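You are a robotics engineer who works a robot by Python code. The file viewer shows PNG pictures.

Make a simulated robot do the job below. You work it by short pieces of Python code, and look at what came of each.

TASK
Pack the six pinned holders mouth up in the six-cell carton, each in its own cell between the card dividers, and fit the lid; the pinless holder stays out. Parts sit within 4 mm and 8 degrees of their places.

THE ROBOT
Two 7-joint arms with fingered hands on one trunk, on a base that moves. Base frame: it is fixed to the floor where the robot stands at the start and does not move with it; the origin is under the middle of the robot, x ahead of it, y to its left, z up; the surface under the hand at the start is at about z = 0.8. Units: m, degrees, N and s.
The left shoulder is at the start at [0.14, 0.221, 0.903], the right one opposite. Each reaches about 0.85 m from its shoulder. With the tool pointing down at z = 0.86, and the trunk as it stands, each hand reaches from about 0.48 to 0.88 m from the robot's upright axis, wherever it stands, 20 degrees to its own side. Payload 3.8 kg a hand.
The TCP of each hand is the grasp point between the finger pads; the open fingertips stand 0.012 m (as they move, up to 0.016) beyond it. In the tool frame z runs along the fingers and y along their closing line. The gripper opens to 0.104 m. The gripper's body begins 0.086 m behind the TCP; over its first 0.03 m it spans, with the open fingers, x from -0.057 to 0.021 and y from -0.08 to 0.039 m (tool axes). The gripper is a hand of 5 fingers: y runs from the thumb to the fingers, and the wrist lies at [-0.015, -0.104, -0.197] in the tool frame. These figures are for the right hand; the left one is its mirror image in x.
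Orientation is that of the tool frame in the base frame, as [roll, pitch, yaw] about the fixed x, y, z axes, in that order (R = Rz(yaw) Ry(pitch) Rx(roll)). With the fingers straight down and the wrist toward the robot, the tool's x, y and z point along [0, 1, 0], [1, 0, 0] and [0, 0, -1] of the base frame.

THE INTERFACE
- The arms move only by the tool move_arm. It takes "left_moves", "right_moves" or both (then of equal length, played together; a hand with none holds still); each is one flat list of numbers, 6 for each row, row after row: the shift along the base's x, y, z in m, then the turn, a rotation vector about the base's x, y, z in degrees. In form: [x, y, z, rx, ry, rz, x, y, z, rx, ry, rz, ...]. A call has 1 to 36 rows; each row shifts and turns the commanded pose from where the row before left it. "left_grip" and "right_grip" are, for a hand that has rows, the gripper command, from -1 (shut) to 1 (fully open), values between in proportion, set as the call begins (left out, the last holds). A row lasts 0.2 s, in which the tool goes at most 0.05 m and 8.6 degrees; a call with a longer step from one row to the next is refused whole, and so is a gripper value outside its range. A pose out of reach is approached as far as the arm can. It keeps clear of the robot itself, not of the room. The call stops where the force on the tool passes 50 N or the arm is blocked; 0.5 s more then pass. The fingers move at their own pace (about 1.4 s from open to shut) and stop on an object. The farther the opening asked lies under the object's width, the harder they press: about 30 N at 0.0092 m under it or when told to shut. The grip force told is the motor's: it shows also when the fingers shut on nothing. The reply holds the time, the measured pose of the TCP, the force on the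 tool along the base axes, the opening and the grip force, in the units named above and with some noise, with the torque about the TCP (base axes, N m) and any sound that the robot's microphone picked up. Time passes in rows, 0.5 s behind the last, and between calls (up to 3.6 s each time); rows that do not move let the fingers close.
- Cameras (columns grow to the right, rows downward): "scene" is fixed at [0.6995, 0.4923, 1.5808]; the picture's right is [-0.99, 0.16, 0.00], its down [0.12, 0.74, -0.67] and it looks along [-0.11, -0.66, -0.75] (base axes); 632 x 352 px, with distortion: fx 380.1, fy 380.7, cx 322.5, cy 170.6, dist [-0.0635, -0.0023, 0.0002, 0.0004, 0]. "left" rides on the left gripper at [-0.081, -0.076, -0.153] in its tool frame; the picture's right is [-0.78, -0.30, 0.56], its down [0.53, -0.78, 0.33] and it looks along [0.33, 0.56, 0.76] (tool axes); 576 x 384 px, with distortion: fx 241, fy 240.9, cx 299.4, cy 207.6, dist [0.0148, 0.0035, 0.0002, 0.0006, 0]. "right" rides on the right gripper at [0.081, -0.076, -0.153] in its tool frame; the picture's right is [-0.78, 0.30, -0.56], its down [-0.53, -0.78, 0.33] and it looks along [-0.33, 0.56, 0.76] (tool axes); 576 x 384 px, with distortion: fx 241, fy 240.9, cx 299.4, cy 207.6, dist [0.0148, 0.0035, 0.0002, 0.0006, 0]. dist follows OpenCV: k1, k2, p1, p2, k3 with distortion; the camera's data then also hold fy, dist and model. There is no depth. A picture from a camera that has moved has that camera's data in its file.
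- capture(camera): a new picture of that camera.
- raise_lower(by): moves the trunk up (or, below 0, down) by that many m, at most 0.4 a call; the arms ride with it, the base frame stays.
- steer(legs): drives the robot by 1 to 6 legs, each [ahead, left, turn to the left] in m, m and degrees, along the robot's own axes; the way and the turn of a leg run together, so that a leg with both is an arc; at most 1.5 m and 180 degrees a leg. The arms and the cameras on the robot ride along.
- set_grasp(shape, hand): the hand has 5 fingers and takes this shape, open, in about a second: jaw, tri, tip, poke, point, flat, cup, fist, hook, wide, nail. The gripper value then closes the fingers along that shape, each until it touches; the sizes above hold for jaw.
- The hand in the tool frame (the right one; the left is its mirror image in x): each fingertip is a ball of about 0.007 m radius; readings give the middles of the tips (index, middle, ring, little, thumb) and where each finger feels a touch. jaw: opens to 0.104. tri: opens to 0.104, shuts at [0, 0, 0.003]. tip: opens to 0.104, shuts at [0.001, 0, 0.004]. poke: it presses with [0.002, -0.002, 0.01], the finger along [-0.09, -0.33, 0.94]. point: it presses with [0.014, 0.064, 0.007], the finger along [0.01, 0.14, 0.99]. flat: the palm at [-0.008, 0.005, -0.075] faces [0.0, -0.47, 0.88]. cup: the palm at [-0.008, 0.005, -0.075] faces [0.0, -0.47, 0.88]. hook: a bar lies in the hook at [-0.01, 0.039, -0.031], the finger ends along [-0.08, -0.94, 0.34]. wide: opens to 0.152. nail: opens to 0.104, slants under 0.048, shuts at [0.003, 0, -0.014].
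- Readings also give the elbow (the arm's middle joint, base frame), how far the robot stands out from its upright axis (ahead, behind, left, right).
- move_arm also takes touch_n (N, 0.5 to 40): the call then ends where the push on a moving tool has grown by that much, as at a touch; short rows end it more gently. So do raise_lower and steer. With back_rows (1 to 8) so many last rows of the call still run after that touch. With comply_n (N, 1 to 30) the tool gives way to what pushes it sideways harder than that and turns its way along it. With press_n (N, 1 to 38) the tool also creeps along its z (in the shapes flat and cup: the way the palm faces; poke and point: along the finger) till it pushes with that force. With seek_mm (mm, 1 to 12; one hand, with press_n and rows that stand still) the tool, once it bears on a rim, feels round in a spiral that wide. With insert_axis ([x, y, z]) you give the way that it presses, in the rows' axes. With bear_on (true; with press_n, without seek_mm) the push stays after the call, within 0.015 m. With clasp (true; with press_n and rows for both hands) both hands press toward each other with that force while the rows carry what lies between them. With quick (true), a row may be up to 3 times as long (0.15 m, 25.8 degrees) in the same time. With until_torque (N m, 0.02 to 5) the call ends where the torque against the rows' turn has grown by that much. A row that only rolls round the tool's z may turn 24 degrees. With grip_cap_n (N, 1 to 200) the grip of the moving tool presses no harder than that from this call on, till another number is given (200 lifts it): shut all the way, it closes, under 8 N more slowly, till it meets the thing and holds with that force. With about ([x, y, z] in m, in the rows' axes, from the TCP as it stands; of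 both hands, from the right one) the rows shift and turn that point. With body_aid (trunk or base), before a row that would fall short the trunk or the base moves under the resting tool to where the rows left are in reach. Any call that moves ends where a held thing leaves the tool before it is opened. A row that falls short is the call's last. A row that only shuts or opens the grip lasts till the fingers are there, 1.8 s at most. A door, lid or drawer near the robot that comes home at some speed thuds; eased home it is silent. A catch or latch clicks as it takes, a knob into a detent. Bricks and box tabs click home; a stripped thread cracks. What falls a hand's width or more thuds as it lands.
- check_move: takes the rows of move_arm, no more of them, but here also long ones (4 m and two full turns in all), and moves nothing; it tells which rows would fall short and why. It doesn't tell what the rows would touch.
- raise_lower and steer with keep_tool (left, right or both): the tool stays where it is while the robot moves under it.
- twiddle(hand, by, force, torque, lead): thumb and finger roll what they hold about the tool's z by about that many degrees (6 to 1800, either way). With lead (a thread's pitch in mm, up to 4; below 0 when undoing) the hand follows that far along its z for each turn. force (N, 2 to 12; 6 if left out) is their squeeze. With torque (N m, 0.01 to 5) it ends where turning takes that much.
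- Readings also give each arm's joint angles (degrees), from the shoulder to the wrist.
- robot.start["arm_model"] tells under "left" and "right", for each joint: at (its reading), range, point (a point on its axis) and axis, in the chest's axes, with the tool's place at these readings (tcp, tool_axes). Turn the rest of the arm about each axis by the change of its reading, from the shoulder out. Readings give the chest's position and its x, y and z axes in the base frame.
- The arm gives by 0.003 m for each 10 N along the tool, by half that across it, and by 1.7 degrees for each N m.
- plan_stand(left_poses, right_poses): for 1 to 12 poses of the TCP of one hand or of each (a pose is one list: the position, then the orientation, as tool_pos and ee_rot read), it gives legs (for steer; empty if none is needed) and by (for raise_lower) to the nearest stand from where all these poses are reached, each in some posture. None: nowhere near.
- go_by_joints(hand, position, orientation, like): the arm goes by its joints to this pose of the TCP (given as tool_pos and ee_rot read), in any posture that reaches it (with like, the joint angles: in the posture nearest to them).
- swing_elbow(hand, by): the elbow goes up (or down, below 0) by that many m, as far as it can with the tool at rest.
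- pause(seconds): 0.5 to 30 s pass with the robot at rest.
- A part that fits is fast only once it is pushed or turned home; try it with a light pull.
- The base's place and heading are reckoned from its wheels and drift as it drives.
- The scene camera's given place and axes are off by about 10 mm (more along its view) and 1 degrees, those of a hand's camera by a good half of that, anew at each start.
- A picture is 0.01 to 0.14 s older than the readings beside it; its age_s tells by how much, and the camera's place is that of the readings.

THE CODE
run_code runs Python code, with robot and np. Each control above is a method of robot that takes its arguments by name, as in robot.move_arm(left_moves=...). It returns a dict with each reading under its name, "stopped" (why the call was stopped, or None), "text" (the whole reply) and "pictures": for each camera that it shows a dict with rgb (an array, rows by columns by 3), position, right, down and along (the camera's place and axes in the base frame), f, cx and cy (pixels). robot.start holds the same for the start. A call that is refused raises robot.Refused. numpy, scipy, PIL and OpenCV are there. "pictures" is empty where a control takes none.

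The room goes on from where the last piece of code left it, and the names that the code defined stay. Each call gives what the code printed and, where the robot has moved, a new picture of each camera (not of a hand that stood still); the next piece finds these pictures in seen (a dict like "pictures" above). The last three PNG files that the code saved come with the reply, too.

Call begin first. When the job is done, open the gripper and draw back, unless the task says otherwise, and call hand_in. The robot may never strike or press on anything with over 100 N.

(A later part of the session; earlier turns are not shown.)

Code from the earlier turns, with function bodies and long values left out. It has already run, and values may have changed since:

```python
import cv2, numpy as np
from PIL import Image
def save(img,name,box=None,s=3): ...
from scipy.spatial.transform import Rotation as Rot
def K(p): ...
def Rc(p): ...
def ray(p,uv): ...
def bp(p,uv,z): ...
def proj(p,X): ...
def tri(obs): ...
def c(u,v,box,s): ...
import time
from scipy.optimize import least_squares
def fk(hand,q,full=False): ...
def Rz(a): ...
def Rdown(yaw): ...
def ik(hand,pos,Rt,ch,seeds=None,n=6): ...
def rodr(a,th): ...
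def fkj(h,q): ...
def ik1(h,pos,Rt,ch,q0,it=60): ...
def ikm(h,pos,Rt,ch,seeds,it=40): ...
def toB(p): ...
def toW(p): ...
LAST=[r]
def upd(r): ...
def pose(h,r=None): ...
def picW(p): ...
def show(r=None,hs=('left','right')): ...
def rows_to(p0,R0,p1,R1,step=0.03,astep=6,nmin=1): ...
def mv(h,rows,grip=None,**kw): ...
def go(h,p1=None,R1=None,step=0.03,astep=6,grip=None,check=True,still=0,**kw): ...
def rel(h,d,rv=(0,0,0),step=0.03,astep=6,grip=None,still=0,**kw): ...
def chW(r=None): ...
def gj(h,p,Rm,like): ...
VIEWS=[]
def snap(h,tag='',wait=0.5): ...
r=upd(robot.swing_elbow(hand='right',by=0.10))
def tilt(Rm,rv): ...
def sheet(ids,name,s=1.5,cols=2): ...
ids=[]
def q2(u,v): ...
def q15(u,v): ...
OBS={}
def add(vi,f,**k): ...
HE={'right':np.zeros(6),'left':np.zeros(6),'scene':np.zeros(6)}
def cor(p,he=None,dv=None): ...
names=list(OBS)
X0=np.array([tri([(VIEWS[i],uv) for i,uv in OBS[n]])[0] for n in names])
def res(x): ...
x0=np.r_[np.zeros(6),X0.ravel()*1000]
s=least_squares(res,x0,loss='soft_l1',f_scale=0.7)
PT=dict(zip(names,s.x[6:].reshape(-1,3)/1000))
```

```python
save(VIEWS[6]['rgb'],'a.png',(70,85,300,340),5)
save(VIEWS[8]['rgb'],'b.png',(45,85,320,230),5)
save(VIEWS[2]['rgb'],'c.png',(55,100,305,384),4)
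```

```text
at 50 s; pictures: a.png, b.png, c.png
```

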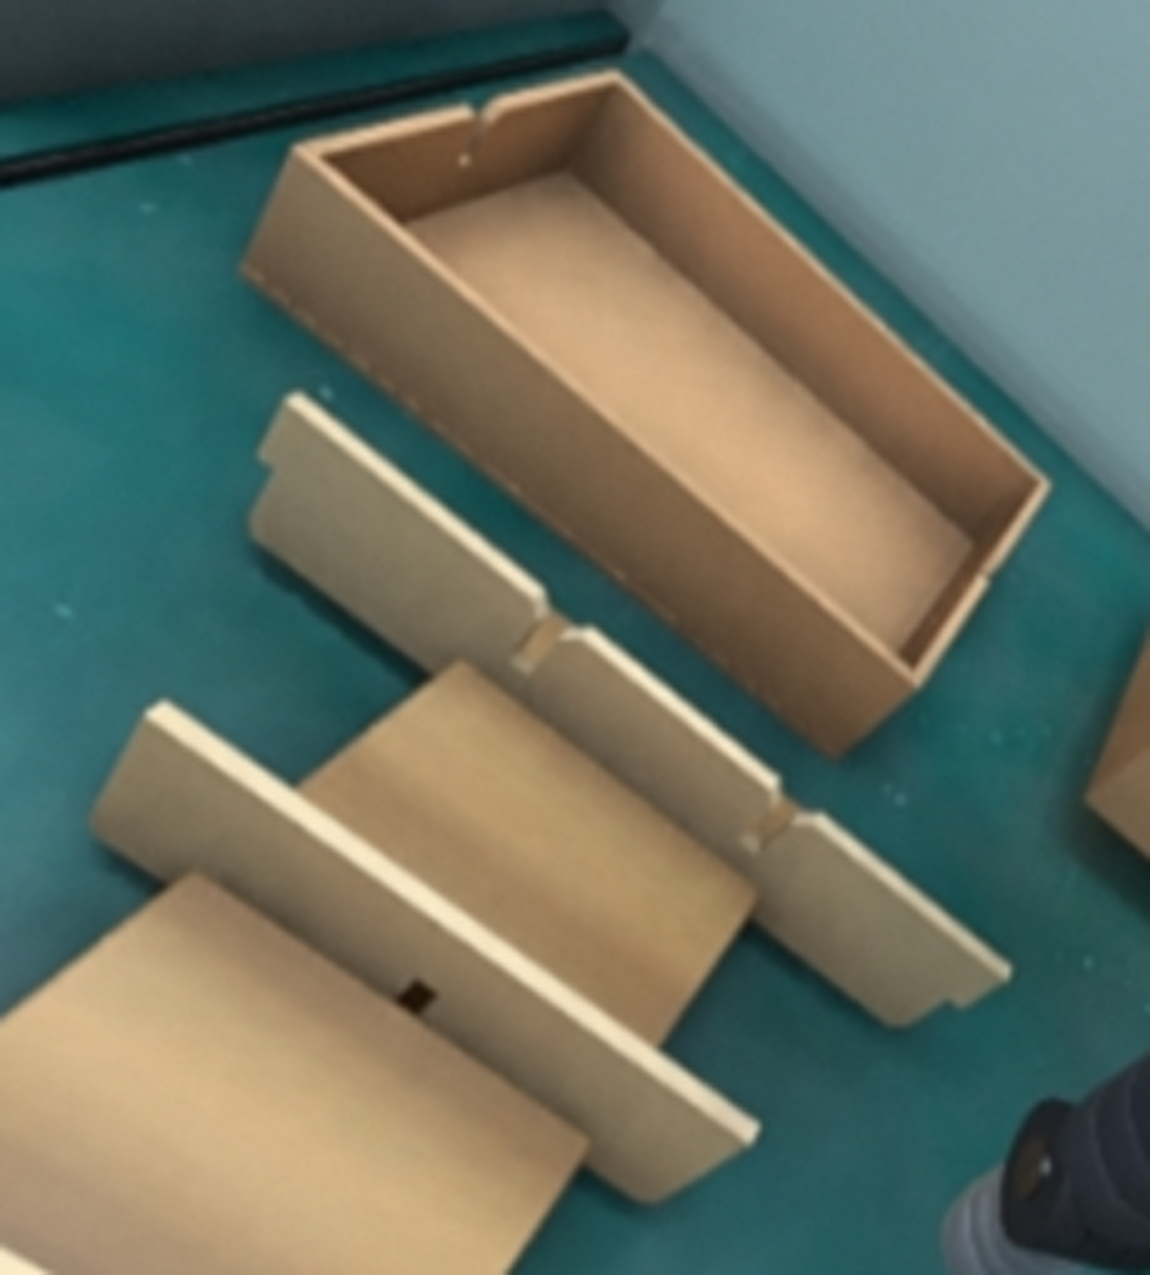

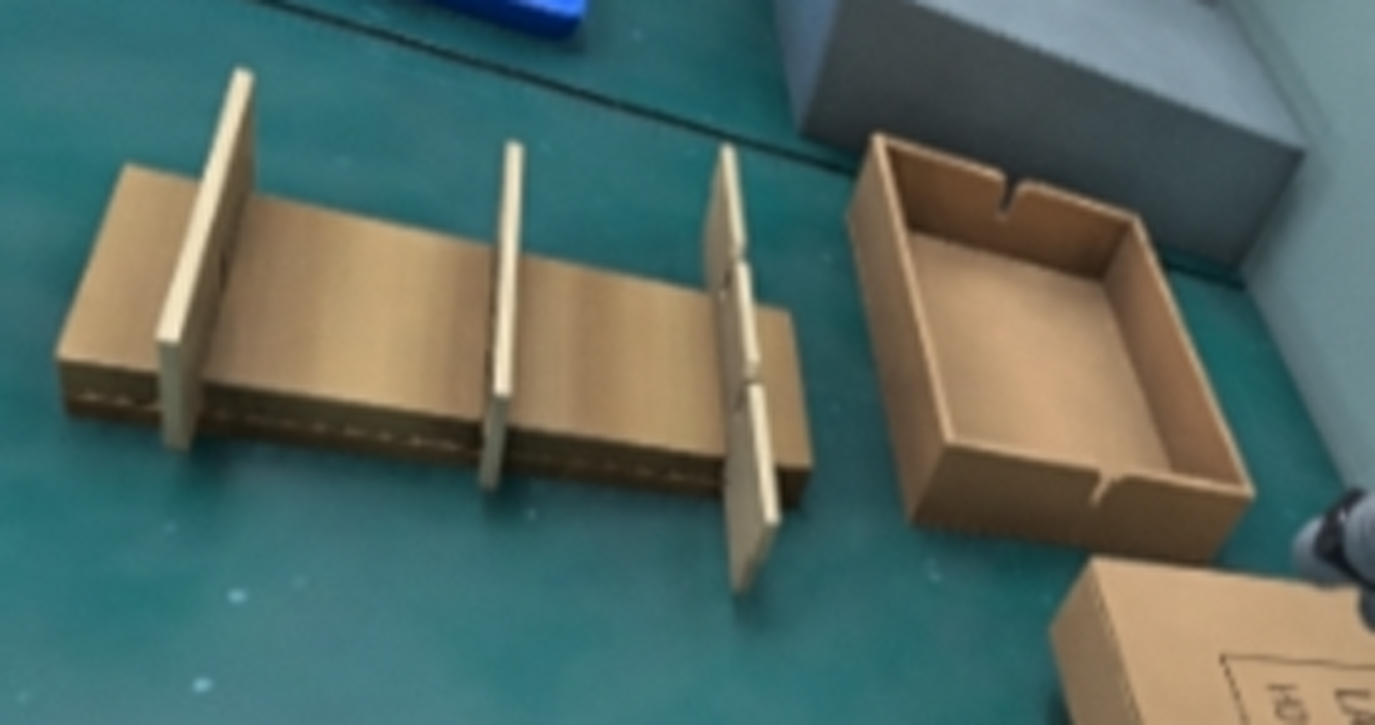

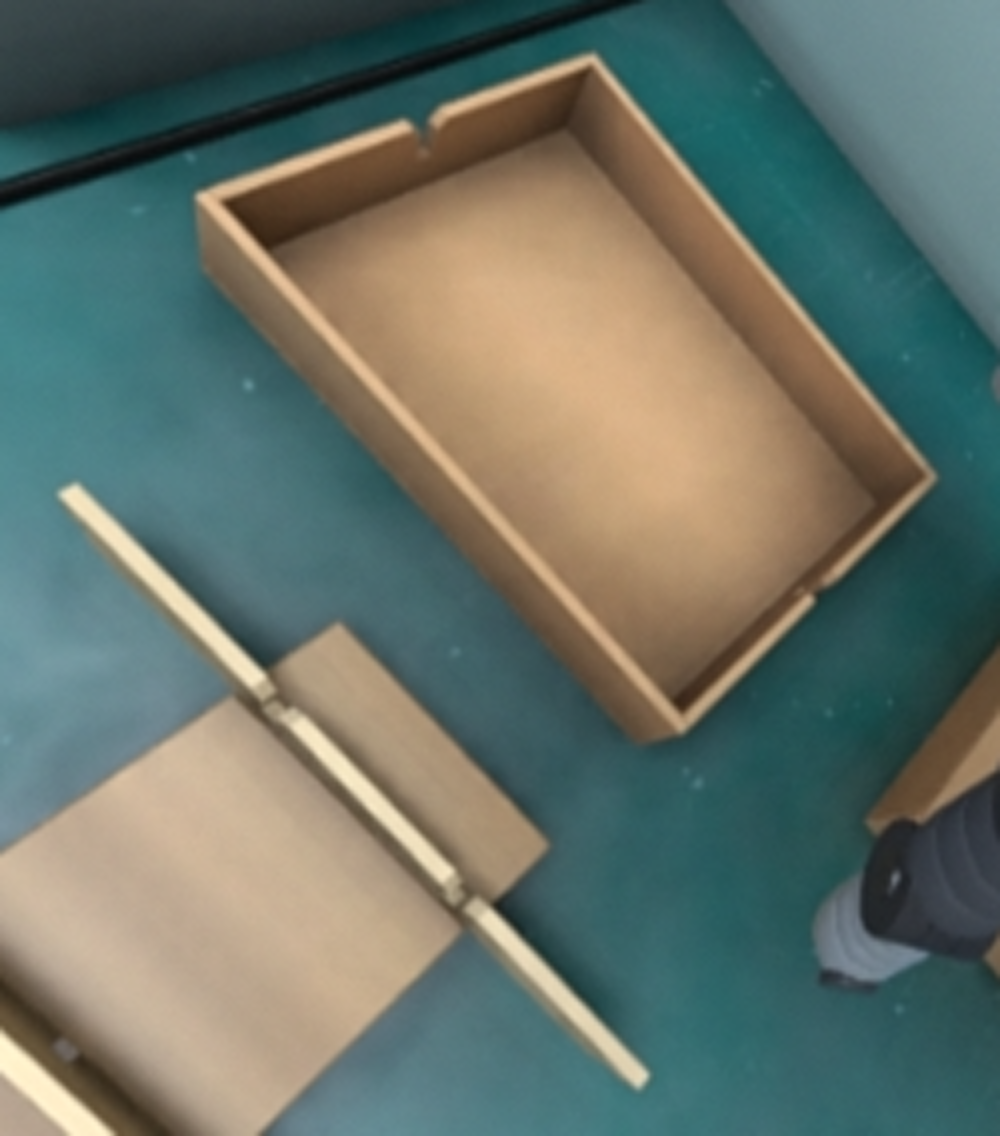

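```python
from scipy.ndimage import map_coordinates, gaussian_filter
# params in mm / deg
def fr(p): return np.array([p['u'],p['v'],0.]),Rz(p['yaw'])
def rect(w,l,z): 
    P_=[(-w/2,-l/2,z),(w/2,-l/2,z),(w/2,l/2,z),(-w/2,l/2,z)]; return [(P_[i],P_[(i+1)%4]) for i in range(4)]
def verts(w,l,z0,z1): return [((a*w/2,b*l/2,z0),(a*w/2,b*l/2,z1)) for a in(-1,1) for b in(-1,1)]
def m_box(p): return rect(p['w'],p['l'],p['zt'])+rect(p['w'],p['l'],p['zb'])+verts(p['w'],p['l'],p['zb'],p['zt']),[((-p['w']/2,-p['l']/2,p['zb']),(p['w']/2,p['l']/2,p['zt']))]
def m_carton(p):
    w,l,t=p['w'],p['l'],p['t']
    E=rect(w,l,p['zt'])+rect(w,l,p['zb'])+verts(w,l,p['zb'],p['zt'])+rect(w-2*t,l-2*t,p['zt'])+rect(w-2*t,l-2*t,p['zf'])
    Bx=[((-w/2,-l/2,p['zb']),(-w/2+t,l/2,p['zt'])),((w/2-t,-l/2,p['zb']),(w/2,l/2,p['zt'])),((-w/2,-l/2,p['zb']),(w/2,-l/2+t,p['zt'])),((-w/2,l/2-t,p['zb']),(w/2,l/2,p['zt'])),((-w/2,-l/2,p['zb']),(w/2,l/2,p['zf']))]
    return E,Bx
def m_div(p):
    w,l=p['w'],p['l']
    E=rect(w,l,p['zt'])+verts(w,l,p['zt']-12,p['zt'])+[((a*w/2,-l/2+8,p['zb']),(a*w/2,l/2-8,p['zb'])) for a in(-1,1)]
    return E,[((-w/2,-l/2,p['zb']),(w/2,l/2,p['zt']))]
def m_top(p): return rect(p['w'],p['l'],p['zt']),[((-p['w']/2,-p['l']/2,800),(p['w']/2,p['l']/2,p['zt']))]
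def circ(r,z,n=24):
    a=np.linspace(0,2*np.pi,n+1); r=r/np.cos(np.pi/n); P_=np.c_[r*np.cos(a),r*np.sin(a),a*0+z]; return [(P_[i],P_[i+1]) for i in range(n)]
def m_hold(p): return circ(p['r'],p['zt']),[]
OBJ={'carton':(m_carton,dict(u=821.5,v=239.3,yaw=0,w=107.5,l=158.5,t=3,zt=837,zb=802,zf=805)),
 'lid':(m_box,dict(u=849,v=19,yaw=0,w=117,l=168,zt=853,zb=825)),
 'L':(m_div,dict(u=715.2,v=194.5,yaw=0,w=3,l=159,zt=841.5,zb=809)),
 'S':(m_div,dict(u=660.2,v=194.5,yaw=0,w=3,l=99.5,zt=841.5,zb=809)),
 'T':(m_div,dict(u=605.3,v=195,yaw=0,w=3,l=99.5,zt=841.5,zb=809)),
 'rack':(m_top,dict(u=660,v=194.7,yaw=0,w=145,l=66,zt=818))}
def world(name,p=None):
    f,p0=OBJ[name]; p=p or p0; E,Bx=f(p); o,Rm=fr(p)
    E=np.array(E,float)
    if 'tx' in p:
        cz=np.array([0,0,p['zt']]); E=(E-cz)@Rot.from_rotvec([p['tx'],p['ty'],0],degrees=True).as_matrix().T+cz
    return (E@Rm.T+o)/1000,[(o,Rm,np.array(a,float),np.array(b,float)) for a,b in Bx]
def occluded(C,X,boxes,shr=0.3):
    occ=np.zeros(len(X),bool)
    for o,Rm,a,b in boxes:
        c0=(C*1000-o)@Rm; d=(X*1000-o)@Rm-c0; d=np.where(np.abs(d)<1e-9,1e-9,d)
        t1=(a+shr-c0)/d;t2=(b-shr-c0)/d
        tn=np.minimum(t1,t2).max(1);tf=np.maximum(t1,t2).min(1)
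        occ|=(tn<tf)&(tn<1)&(tf>0)
    return occ
HM=np.zeros((384,576),np.uint8)
cv2.fillPoly(HM,[np.array([(298,185),(330,168),(380,158),(445,192),(530,262),(576,262),(576,384),(450,384),(395,300),(300,345),(262,355),(252,325),(295,285),(335,232),(305,215)])],1)
def handmask(p):
    if 'mask' in p: return p['mask']
    return HM if p['hand']=='right' else np.zeros(p['rgb'].shape[:2],np.uint8)
def overlay(vi,name,names=None,box=None,s=4):
    p=VIEWS[vi];q=cor(p); names=names or list(OBJ)
    boxes=sum([world(n)[1] for n in names],[])
    x0,y0,x1,y1=box or (0,0,p['rgb'].shape[1],p['rgb'].shape[0])
    im=cv2.resize(np.ascontiguousarray(p['rgb'][y0:y1,x0:x1]),None,fx=s,fy=s,interpolation=cv2.INTER_CUBIC)
    for n in names:
        for a,b in world(n)[0]:
            m=max(2,int(np.linalg.norm(b-a)/0.0012));X=a+(b-a)*np.linspace(0,1,m)[:,None]
            X=X[~occluded(q['position'],X,boxes)]; X=X[(X-q['position'])@q['along']>0.05]
            if len(X):
                for u,v in (proj(q,X)-[x0,y0]+.5)*s-.5:
                    if 0<=u<im.shape[1]-1 and 0<=v<im.shape[0]-1: im[int(round(v)),int(round(u))]=(255,0,0); 
    if name: Image.fromarray(im).save(name)
    return im
def measure(vi,names,rng_px,allnames=None,thr=6):
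    p=VIEWS[vi];q=cor(p);img=p['rgb'].astype(float);H,W_=img.shape[:2];hm=handmask(p)
    boxes=sum([world(n)[1] for n in (allnames or names)],[]);out=[]
    for n in names:
        E=world(n)[0]; ei=[];ts=[]
        for k,(a,b) in enumerate(E):
            Ln=np.linalg.norm(b-a); m=max(1,int(Ln/0.004))
            t=(np.arange(m)+.5)/m if Ln>0.008 else np.array([.5])
            ei+= [k]*len(t); ts+=list(t)
        ei=np.array(ei);ts=np.array(ts);X=E[ei,0]+(E[ei,1]-E[ei,0])*ts[:,None]
        D=(E[ei,1]-E[ei,0]);D/=np.linalg.norm(D,axis=1)[:,None]
        dep=(X-q['position'])@q['along']
        ok=~occluded(q['position'],X,boxes)&(dep>0.05)&(dep/np.linalg.norm(X-q['position'],axis=1)>0.5)
        if not ok.any(): continue
        ei,ts,X,D=ei[ok],ts[ok],X[ok],D[ok]
        uv=proj(q,X);T=proj(q,X+D*1e-4)-uv;T/=np.linalg.norm(T,axis=1)[:,None];N=np.c_[-T[:,1],T[:,0]]
        ok=(uv[:,0]>5)&(uv[:,0]<W_-6)&(uv[:,1]>5)&(uv[:,1]<H-6)
        ok[ok]=hm[uv[ok,1].astype(int),uv[ok,0].astype(int)]==0
        if not ok.any(): continue
        ei,ts,uv,T,N=ei[ok],ts[ok],uv[ok],T[ok],N[ok]
        sg=np.arange(-rng_px-1,rng_px+1.01,0.25); prof=0
        for dt in(-1,0,1):
            G=uv[:,None]+N[:,None]*sg[None,:,None]+T[:,None]*dt*(0.6 if OBJ[n][0] is m_hold else 1)
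            prof=prof+np.stack([map_coordinates(img[...,c_],[G[...,1],G[...,0]],order=1,mode='nearest') for c_ in range(3)],-1)/3
        g=np.linalg.norm(prof[:,6:]-prof[:,:-6],axis=2)/1.5; s2=sg[3:-3]
        j=g.argmax(1); ok=(j>0)&(j<len(s2)-1)&(g.max(1)>thr); j=np.clip(j,1,len(s2)-2); ii=np.arange(len(j))
        den=g[ii,j-1]-2*g[ii,j]+g[ii,j+1]; off=s2[j]+0.25*0.5*(g[ii,j-1]-g[ii,j+1])/np.where(np.abs(den)<1e-9,-1,den)
        if ok.any(): out.append((vi,n,ei[ok],ts[ok],(uv+N*off[:,None])[ok],N[ok],np.clip(g.max(1)[ok]/25,0.3,1)))
    return out
def fit(vis,free,rngs=(3,2,1.5),he=(),dv=True,occ=None,verbose=True,sv=(0.4,0.1),prior={}):
    names=list(free); keys=[(n,k) for n in names for k in (free[n] if free[n] is not None else OBJ[n][1])]
    for rp in rngs:
        M=sum([measure(v,names,rp,occ) for v in vis],[])
        x0=np.r_[[OBJ[n][1][k] for n,k in keys],np.ravel([HE[h] for h in he]),np.ravel([VIEWS[v].get('dv',np.zeros(6)) for v in vis]) if dv else []]
        def unpack(x):
            P_={n:dict(OBJ[n][1]) for n in names}
            for (n,k),val in zip(keys,x): P_[n][k]=val
            i=len(keys);H_=dict(HE)
            for h in he: H_[h]=x[i:i+6];i+=6
            DV={v:(x[i+6*j:i+6*j+6] if dv else VIEWS[v].get('dv',np.zeros(6))) for j,v in enumerate(vis)}
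            return P_,H_,DV
        def res(x):
            P_,H_,DV=unpack(x);E={n:world(n,P_[n])[0] for n in names};Q={v:cor(VIEWS[v],H_[VIEWS[v]['hand']],DV[v]) for v in vis};o=[]
            for v in vis:
                Mv=[m for m in M if m[0]==v]
                if not Mv: continue
                X=np.vstack([E[n][ei,0]+(E[n][ei,1]-E[n][ei,0])*ts[:,None] for _,n,ei,ts,uv,N,w in Mv])
                e=((fproj(Q[v],X)-np.vstack([m[4] for m in Mv]))*np.vstack([m[5] for m in Mv])).sum(1)
                e=e/(1+(e/0.5)**2)**0.25
                o.append(e*np.concatenate([m[6] for m in Mv]))
            o=np.concatenate(o); res.n=len(o)
            pr=[DV[v]/np.r_[[sv[0]]*3,[sv[1]]*3]*1.0 for v in vis] if dv else []
            pp=[(P_[n][k]-m_)/s_ for (n,k),(m_,s_) in prior.items()]
            return np.r_[o,np.ravel(pr),np.ravel([H_[h]/np.r_[10,10,10,1,1,1] for h in he]),(x-x0)[:len(keys)]*0.03,pp]
        s=least_squares(res,x0,diff_step=None,max_nfev=8)
        P_,H_,DV=unpack(s.x)
        for n in names: OBJ[n][1].update(P_[n])
        for h in he: HE[h]=H_[h].copy()
        if dv:
            for v in vis: VIEWS[v]['dv']=DV[v].copy()
        if verbose: print('range',rp,'n',res.n,'rms',np.sqrt(np.mean(s.fun[:res.n]**2)).round(3),[HE[h].round(2) for h in he])
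    for n in names:
        if free[n] is None or len(free[n]): print(n,{k:round(float(v),2) for k,v in OBJ[n][1].items()})
def fproj(q,X):
    Xc=(X-q['position'])@np.array([q['right'],q['down'],q['along']]).T; x=Xc[:,0]/Xc[:,2];y=Xc[:,1]/Xc[:,2];k1,k2,p1,p2,k3=q['dist'];r2=x*x+y*y;f=1+k1*r2+k2*r2*r2
    return np.c_[q['f']*(x*f+2*p1*x*y+p2*(r2+2*x*x))+q['cx'],q['fy']*(y*f+p1*(r2+2*y*y)+2*p2*x*y)+q['cy']]
overlay(6,'a.png',box=(0,85,400,384),s=3); overlay(9,'b.png',box=(0,0,300,250),s=3);overlay(4,'c.png',box=(0,130,330,384),s=3);
```

```text
at 50 s; pictures: a.png, b.png, c.png
```

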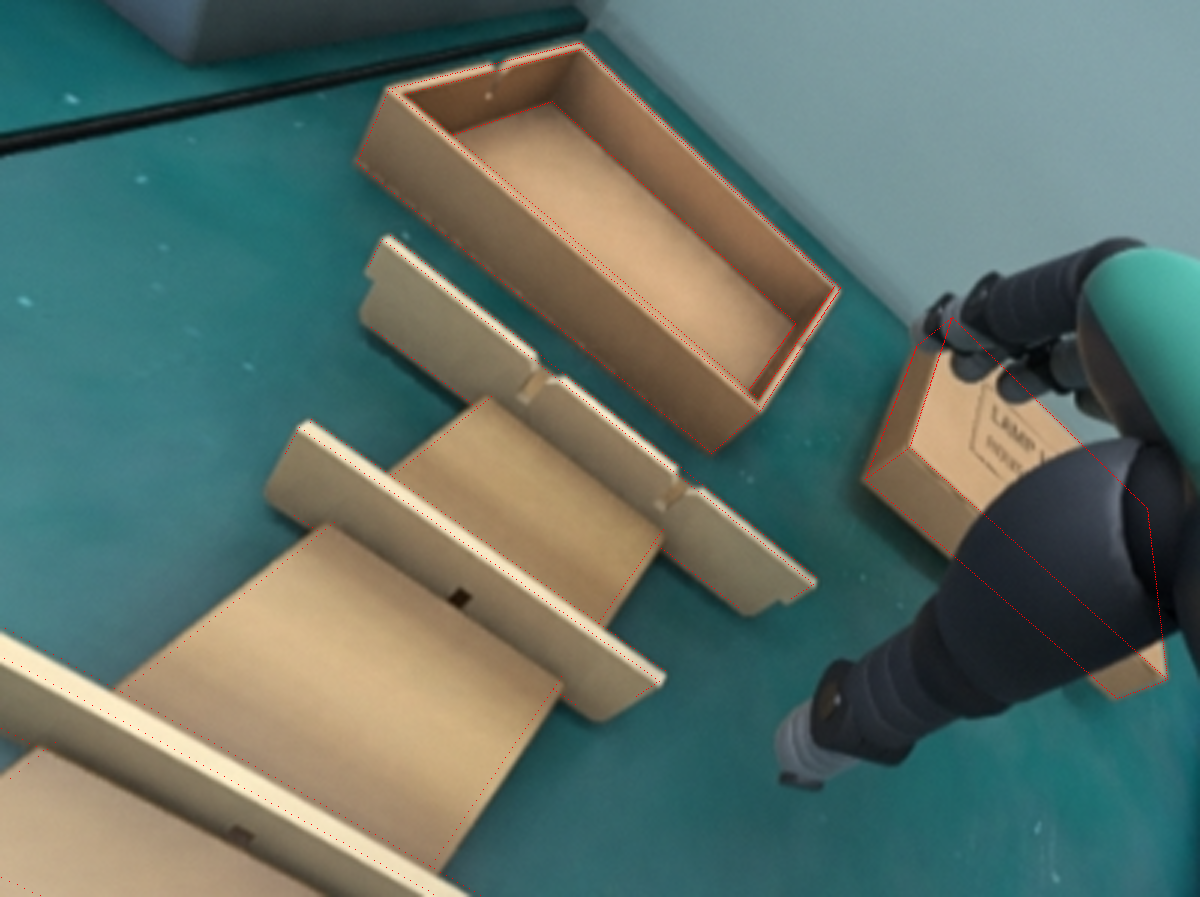

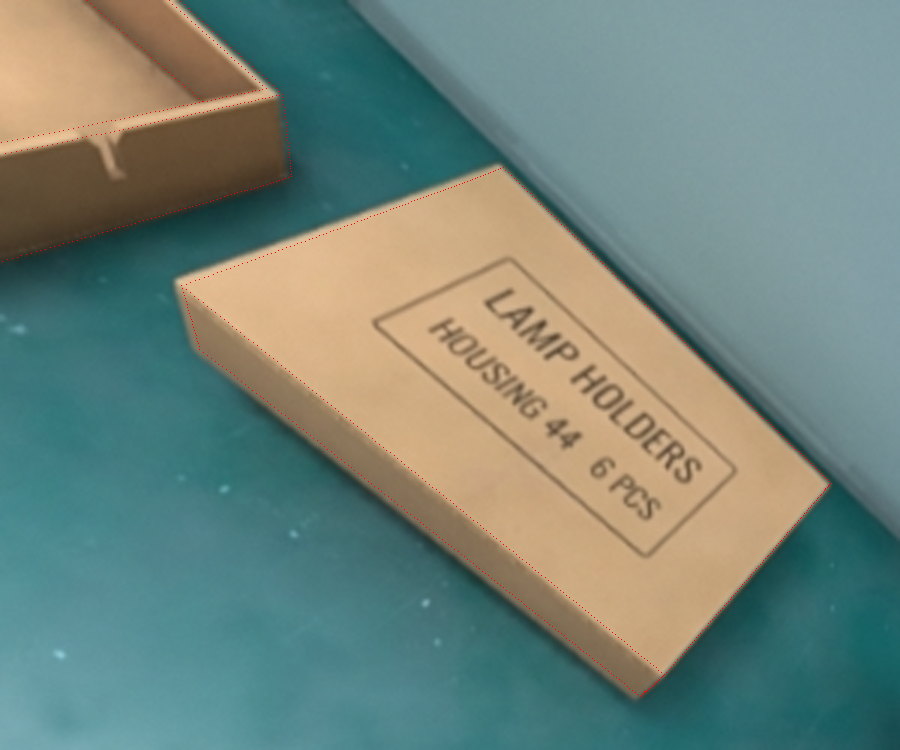

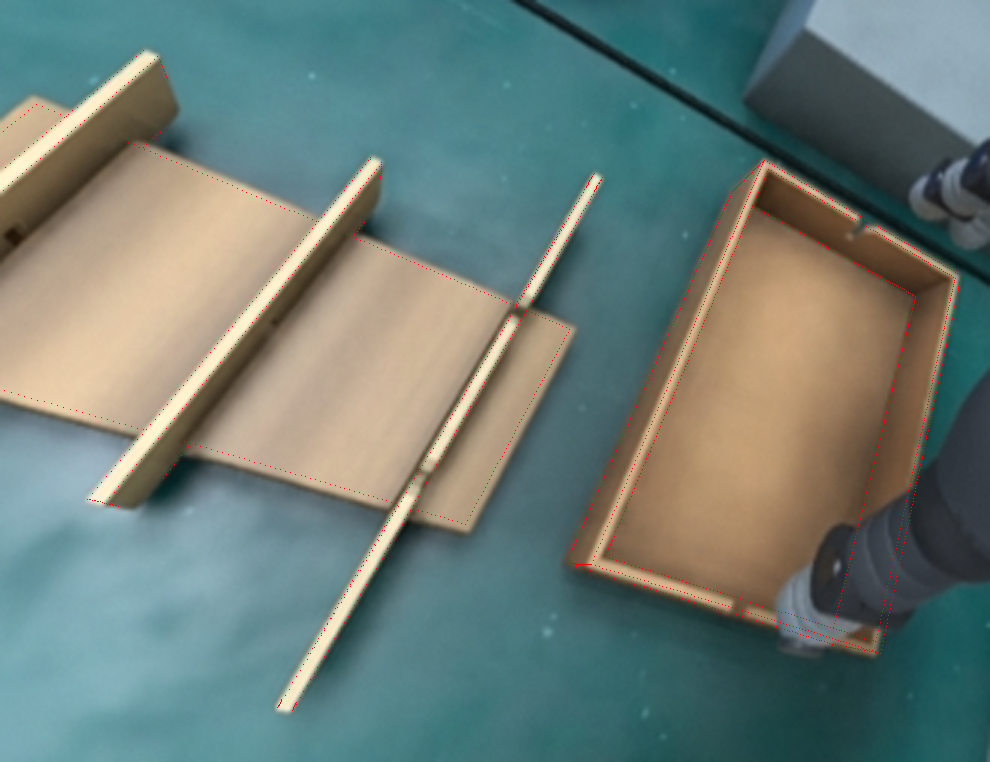

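```python
HO={'H1':[(13,q15(1052,898)),(0,q2(430,706))],'H2':[(13,q15(1124,1009))],'HX':[(13,q15(1208,876)),(12,q15(142,947)),(10,q15(128,425))],
 'H3':[(13,q15(1258,983)),(12,q15(286,1015)),(11,q15(1000,494))],'H4':[(13,q15(1335,953)),(12,q15(359,925)),(10,q15(362,463))],'H5':[(13,q15(1309,839)),(12,q15(263,812)),(10,q15(317,311))],'H6':[(12,q15(359,827)),(10,q15(405,350)),(11,q15(1274,431))]}
for n,o in HO.items():
    if len(o)>1: print(n,tri([(cor(VIEWS[i]),uv) for i,uv in o]))
for n,o in HO.items():
    X=np.mean([bp(cor(VIEWS[i]),uv,0.842) for i,uv in o],0)*1000
    OBJ[n]=(m_hold,dict(u=X[0],v=X[1],yaw=0,r=19,zt=842))
OBJ['rack'][1].update(l=69,w=147)
t0=time.time()
fit(list(range(14)),{n:None for n in ['carton','lid','L','S','T','rack']},rngs=(2.5,1.5,1.25),he=('right',))
print(time.time()-t0)
overlay(13,'a.png',box=(50,130,400,350),s=3); overlay(10,'b.png',box=(0,130,350,384),s=3)
```

```text
H1 (array([ 0.6275, -0.1559,  0.8452]), [0.18, 0.12])
HX (array([ 0.7146, -0.1971,  0.842 ]), [0.44, 1.76, 1.56])
H3 (array([ 0.689 , -0.2814,  0.8414]), [0.87, 2.85, 2.79])
H4 (array([ 0.7669, -0.3196,  0.8315]), [0.48, 0.55, 0.52])
H5 (array([ 0.8365, -0.2254,  0.8271]), [0.34, 1.32, 0.8])
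H6 (array([ 0.848 , -0.2963,  0.8459]), [1.22, 1.44, 0.77])
range 2.5 n 6010 rms 0.388 [array([ 1.34, -2.77, -6.38, -0.19,  0.26, -0.35])]
range 1.5 n 6012 rms 0.25 [array([ 1.39, -2.66, -6.19, -0.17,  0.23, -0.35])]
range 1.25 n 6014 rms 0.199 [array([ 1.34, -2.51, -6.1 , -0.15,  0.22, -0.34])]
carton {'u': 821.57, 'v': 240.01, 'yaw': -0.25, 'w': 108.32, 'l': 160.67, 't': 3.07, 'zt': 835.53, 'zb': 800.21, 'zf': 802.35}
lid {'u': 849.64, 'v': 19.83, 'yaw': -0.14, 'w': 116.7, 'l': 169.42, 'zt': 852.54, 'zb': 821.72}
L {'u': 715.2, 'v': 195.03, 'yaw': -0.15, 'w': 3.2, 'l': 160.0, 'zt': 840.72, 'zb': 807.76}
S {'u': 660.16, 'v': 195.19, 'yaw': -0.17, 'w': 3.12, 'l': 100.55, 'zt': 840.87, 'zb': 807.87}
T {'u': 605.2, 'v': 195.82, 'yaw': -0.16, 'w': 3.09, 'l': 99.98, 'zt': 840.42, 'zb': 807.79}
rack {'u': 660.18, 'v': 195.17, 'yaw': -0.1, 'w': 149.33, 'l': 69.52, 'zt': 817.77}
27.906068801879883
at 50 s; pictures: a.png, b.png
```

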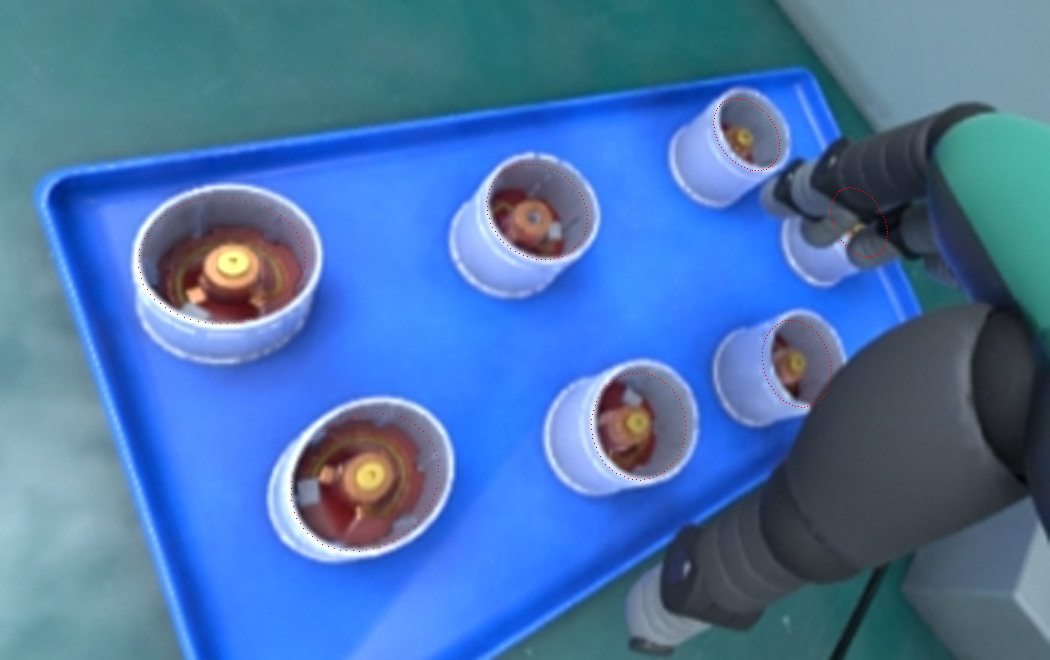

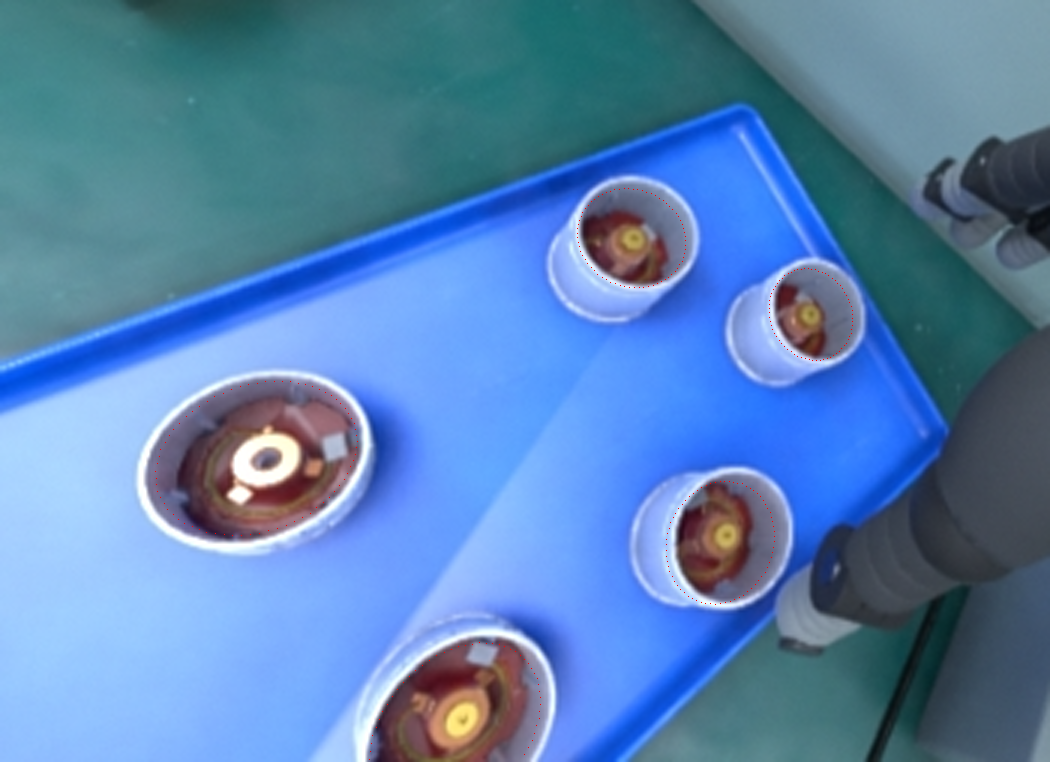

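```python
def m_hold(p): return circ(p['r'],p['zt'])+circ(p['r']-p['t'],p['zt'])+circ(p['rf'],p['zt']-p['h']),[((-1e6,p['r'],p['zt']-p['h']),(0,0,p['zt']-0.5))]
def occluded(C,X,boxes,shr=0.3):
    occ=np.zeros(len(X),bool)
    for o,Rm,a,b in boxes:
        c0=(C*1000-o)@Rm; d=(X*1000-o)@Rm-c0; d=np.where(np.abs(d)<1e-9,1e-9,d)
        if a[0]<-1e5:
            r_=a[1]-shr; A=d[:,0]**2+d[:,1]**2;Bq=d[:,:2]@c0[:2];Cq=c0[:2]@c0[:2]-r_*r_;disc=Bq*Bq-A*Cq;sq=np.sqrt(np.maximum(disc,0))
            z1=(a[2]-c0[2])/d[:,2];z2=(b[2]-c0[2])/d[:,2]
            tn=np.maximum((-Bq-sq)/A,np.minimum(z1,z2));tf=np.minimum((-Bq+sq)/A,np.maximum(z1,z2))
            occ|=(disc>0)&(tn<tf)&(tn<1)&(tf>0); continue
        t1=(a+shr-c0)/d;t2=(b-shr-c0)/d
        tn=np.minimum(t1,t2).max(1);tf=np.maximum(t1,t2).min(1)
        occ|=(tn<tf)&(tn<1)&(tf>0)
    return occ
HN=['H1','H2','H3','H4','H5','H6','HX']
for n in HN:
    p=OBJ[n][1]; p.update(r=21.2,t=1.8,rf=22,h=37); OBJ[n]=(m_hold,p)
HV=[0,7,9,10,11,12,13]
fit(HV,{n:['u','v'] for n in HN},rngs=(2.5,1.5),dv=False)
fit(HV,{n:['u','v','zt','r','t','rf','h'] for n in HN},rngs=(1.5,1.25),dv=False)
overlay(13,'a.png',box=(50,130,400,350),s=3); overlay(12,'b.png',box=(0,100,350,384),s=3)
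si=snap('scene',wait=0)
overlay(si,'c.png',box=(170,90,360,340),s=4)
```

```text
range 2.5 n 1187 rms 0.721 []
range 1.5 n 1085 rms 0.577 []
H1 {'u': 628.78, 'v': -156.79, 'yaw': 0.0, 'r': 21.2, 'zt': 842.0, 't': 1.8, 'rf': 22.0, 'h': 37.0}
H2 {'u': 615.95, 'v': -230.82, 'yaw': 0.0, 'r': 21.2, 'zt': 842.0, 't': 1.8, 'rf': 22.0, 'h': 37.0}
H3 {'u': 689.77, 'v': -282.01, 'yaw': 0.0, 'r': 21.2, 'zt': 842.0, 't': 1.8, 'rf': 22.0, 'h': 37.0}
H4 {'u': 763.96, 'v': -317.71, 'yaw': 0.0, 'r': 21.2, 'zt': 842.0, 't': 1.8, 'rf': 22.0, 'h': 37.0}
H5 {'u': 829.55, 'v': -225.92, 'yaw': 0.0, 'r': 21.2, 'zt': 842.0, 't': 1.8, 'rf': 22.0, 'h': 37.0}
H6 {'u': 853.65, 'v': -298.79, 'yaw': 0.0, 'r': 21.2, 'zt': 842.0, 't': 1.8, 'rf': 22.0, 'h': 37.0}
HX {'u': 715.14, 'v': -197.23, 'yaw': 0.0, 'r': 21.2, 'zt': 842.0, 't': 1.8, 'rf': 22.0, 'h': 37.0}
range 1.5 n 1107 rms 0.446 []
range 1.25 n 1222 rms 0.401 []
H1 {'u': 628.87, 'v': -157.49, 'yaw': 0.0, 'r': 20.99, 'zt': 844.76, 't': 1.53, 'rf': 23.15, 'h': 37.49}
H2 {'u': 616.16, 'v': -230.87, 'yaw': 0.0, 'r': 21.08, 'zt': 845.69, 't': 1.33, 'rf': 22.91, 'h': 42.05}
H3 {'u': 689.92, 'v': -281.61, 'yaw': 0.0, 'r': 20.6, 'zt': 847.43, 't': 0.69, 'rf': 22.63, 'h': 44.84}
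H4 {'u': 764.11, 'v': -317.33, 'yaw': 0.0, 'r': 20.88, 'zt': 847.26, 't': 1.36, 'rf': 23.03, 'h': 41.36}
H5 {'u': 827.52, 'v': -226.26, 'yaw': 0.0, 'r': 20.84, 'zt': 847.89, 't': 0.24, 'rf': 22.77, 'h': 43.96}
H6 {'u': 850.68, 'v': -297.71, 'yaw': 0.0, 'r': 20.71, 'zt': 849.1, 't': 0.16, 'rf': 23.5, 'h': 38.27}
HX {'u': 714.43, 'v': -197.7, 'yaw': 0.0, 'r': 20.21, 'zt': 847.08, 't': 0.55, 'rf': 22.45, 'h': 43.37}
at 50 s; pictures: a.png, b.png, c.png
```

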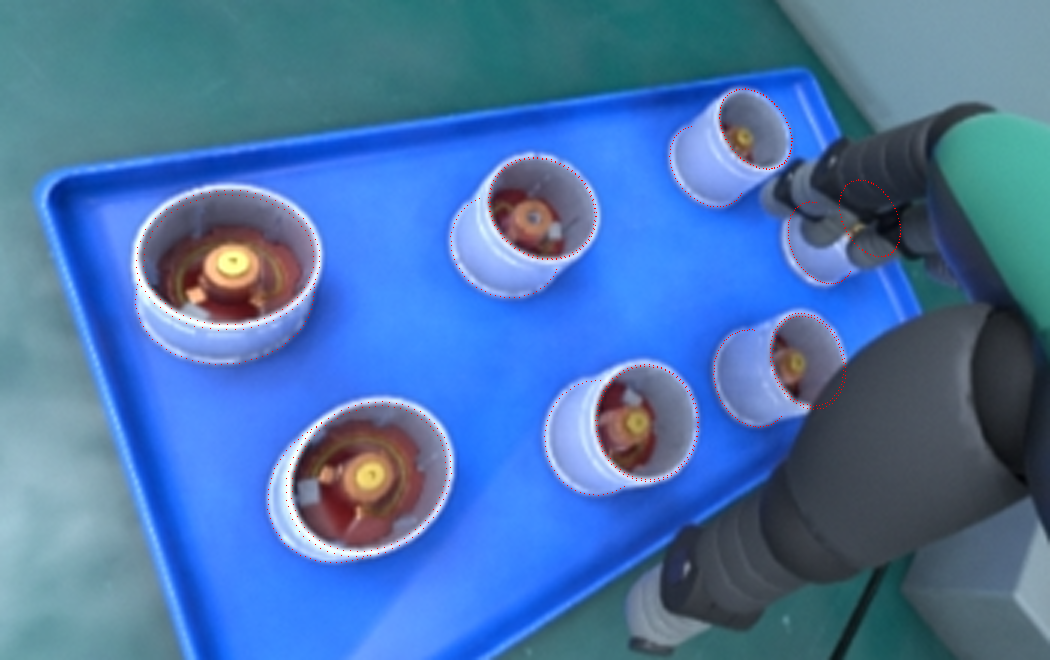

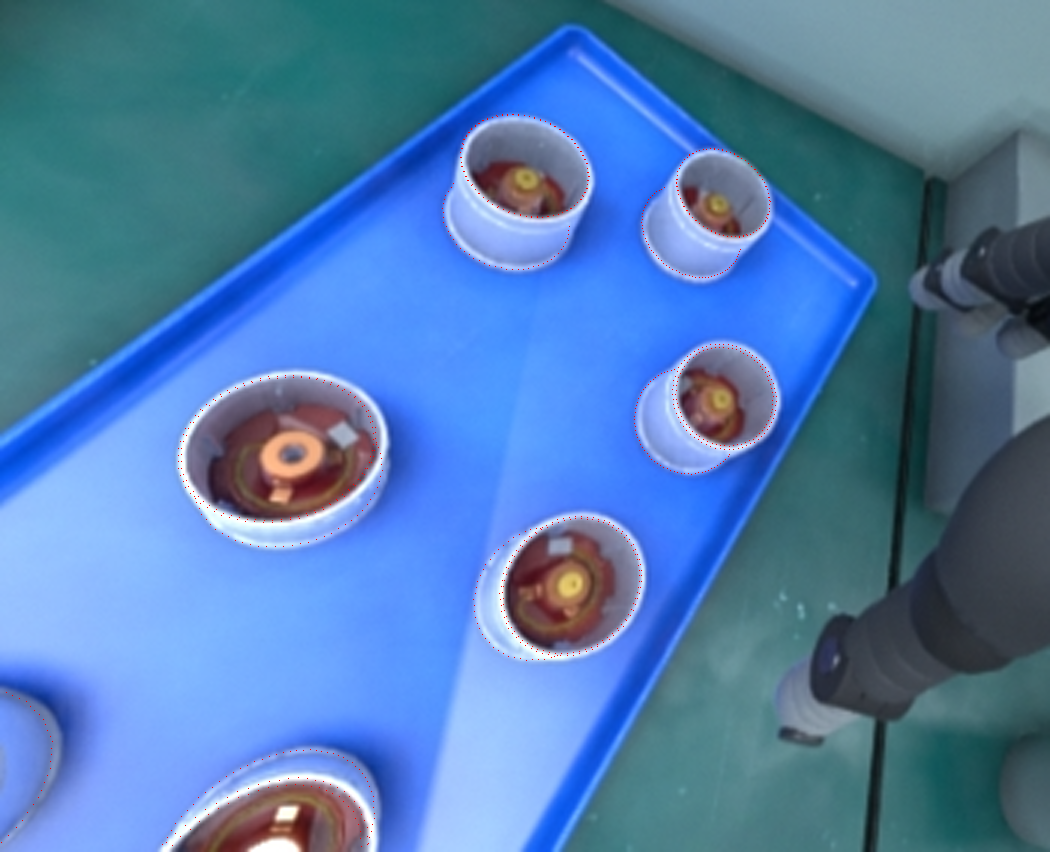

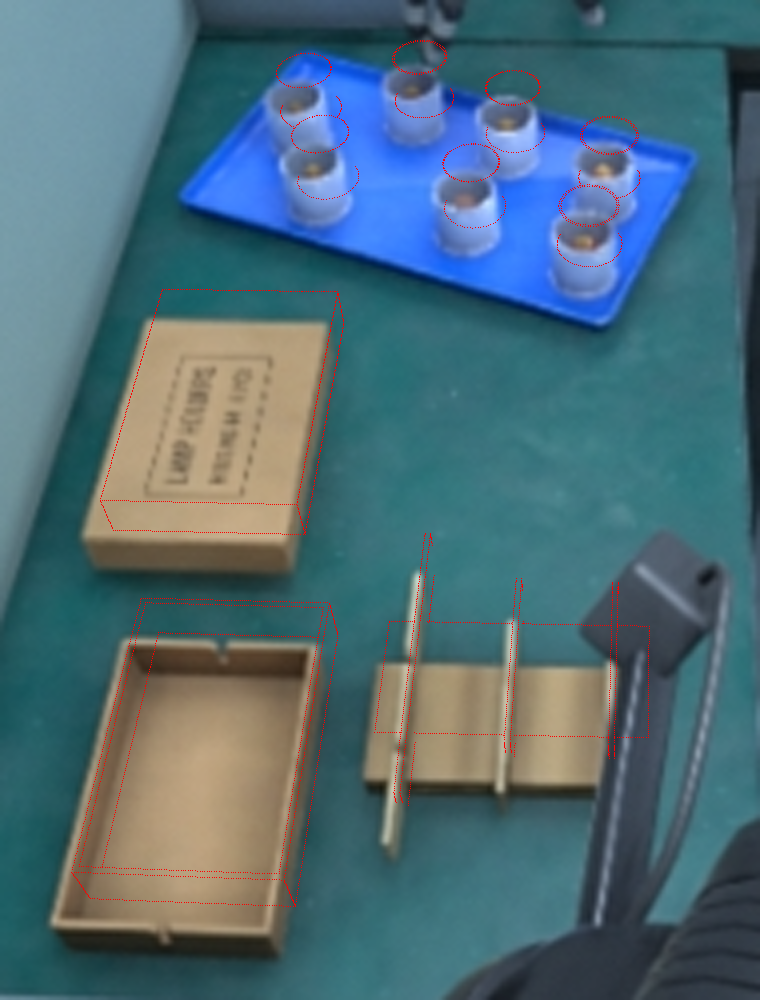

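```python
def corner(n,a,b,z='zt'):
    p=OBJ[n][1];o,Rm=fr(p);return (o+Rm@np.array([a*p['w']/2,b*p['l']/2,p[z]]))/1000
pts=[(corner('carton',1,1),(52,925)),(corner('carton',-1,1),(281,932)),(corner('carton',-1,-1),(317,643)),(corner('carton',1,-1),(124,640)),(corner('lid',1,1),(83,537)),(corner('lid',-1,1),(295,542)),(corner('lid',-1,-1),(330,323)),(corner('lid',1,-1),(147,319)),
 (np.array([.6289,-.1575,.847]),(583,234)),(np.array([.851,-.298,.847]),(295,96))]
s=least_squares(lambda he:np.r_[np.ravel([proj(cor(VIEWS[si],he),X)[0]-c(*uv,(170,90),4) for X,uv in pts]),he/np.r_[30,30,30,3,3,3]],np.zeros(6)); HE['scene']=s.x; print(s.x,np.abs(s.fun).max())
for n in HN: OBJ[n][1].update(r=21,t=1.5,rf=22.7,h=42.5,zt=847.3)
fit(HV,{n:['u','v'] for n in HN},rngs=(1.5,1.25),dv=False)
VIEWS[si]['dv']=np.zeros(6)
fit([si],{n:[] for n in ['carton','lid','L','S']+HN},rngs=(1.5,1.25),he=('scene',),dv=False)
overlay(si,'c.png',box=(170,90,360,340),s=4)
go('right',[0.72,-0.05,0.95],Rdown(95)); go('right',[0.7152,0.1975,0.90],Rdown(90))
r=upd(robot.set_grasp(shape='tri',hand='right')); print(r['right_fingertips'])
r=rel('right',[0,0,0],grip=-0.5); show(hs=['right']); print(r['right_fingertips'])
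```

```text
[-20.5065  -2.0461  20.545    1.1351   1.2692  -0.3335] 1.6824460456398924
range 1.5 n 1422 rms 0.536 []
range 1.25 n 1334 rms 0.493 []
H1 {'u': 628.76, 'v': -157.9, 'yaw': 0.0, 'r': 21.0, 'zt': 847.3, 't': 1.5, 'rf': 22.7, 'h': 42.5}
H2 {'u': 616.58, 'v': -230.99, 'yaw': 0.0, 'r': 21.0, 'zt': 847.3, 't': 1.5, 'rf': 22.7, 'h': 42.5}
H3 {'u': 689.99, 'v': -281.71, 'yaw': 0.0, 'r': 21.0, 'zt': 847.3, 't': 1.5, 'rf': 22.7, 'h': 42.5}
H4 {'u': 764.55, 'v': -317.82, 'yaw': 0.0, 'r': 21.0, 'zt': 847.3, 't': 1.5, 'rf': 22.7, 'h': 42.5}
H5 {'u': 827.44, 'v': -226.15, 'yaw': 0.0, 'r': 21.0, 'zt': 847.3, 't': 1.5, 'rf': 22.7, 'h': 42.5}
H6 {'u': 851.21, 'v': -298.21, 'yaw': 0.0, 'r': 21.0, 'zt': 847.3, 't': 1.5, 'rf': 22.7, 'h': 42.5}
HX {'u': 714.41, 'v': -198.22, 'yaw': 0.0, 'r': 21.0, 'zt': 847.3, 't': 1.5, 'rf': 22.7, 'h': 42.5}
range 1.5 n 1146 rms 0.41 [array([-7.51, -6.02, 22.87,  0.85,  0.58, -0.09])]
range 1.25 n 1107 rms 0.376 [array([-4.86, -7.3 , 23.31,  0.77,  0.43, -0.07])]
[[0.0093, 0.0584, 0.003], [-0.0095, 0.059, 0.0046], [-0.0252, -0.0065, -0.0521], [-0.0359, -0.009, -0.0566], [-0.0002, -0.0588, 0.0026]]
right W [0.7174 0.1995 0.8987] rpy [179.8  -0.1  90. ] F [0.3 0.2 0.8] T [-0.01 -0.   -0.01] w 0.0251 gf 0.0 q [107, 25, -80, 105, 56, -92, 76]
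[[0.0093, 0.0189, 0.0042], [-0.0093, 0.0189, 0.003], [-0.0244, -0.0072, -0.0549], [-0.0363, -0.0085, -0.062], [0.0003, -0.0205, 0.0029]]
at 57 s; pictures: scene, right, c.png
```

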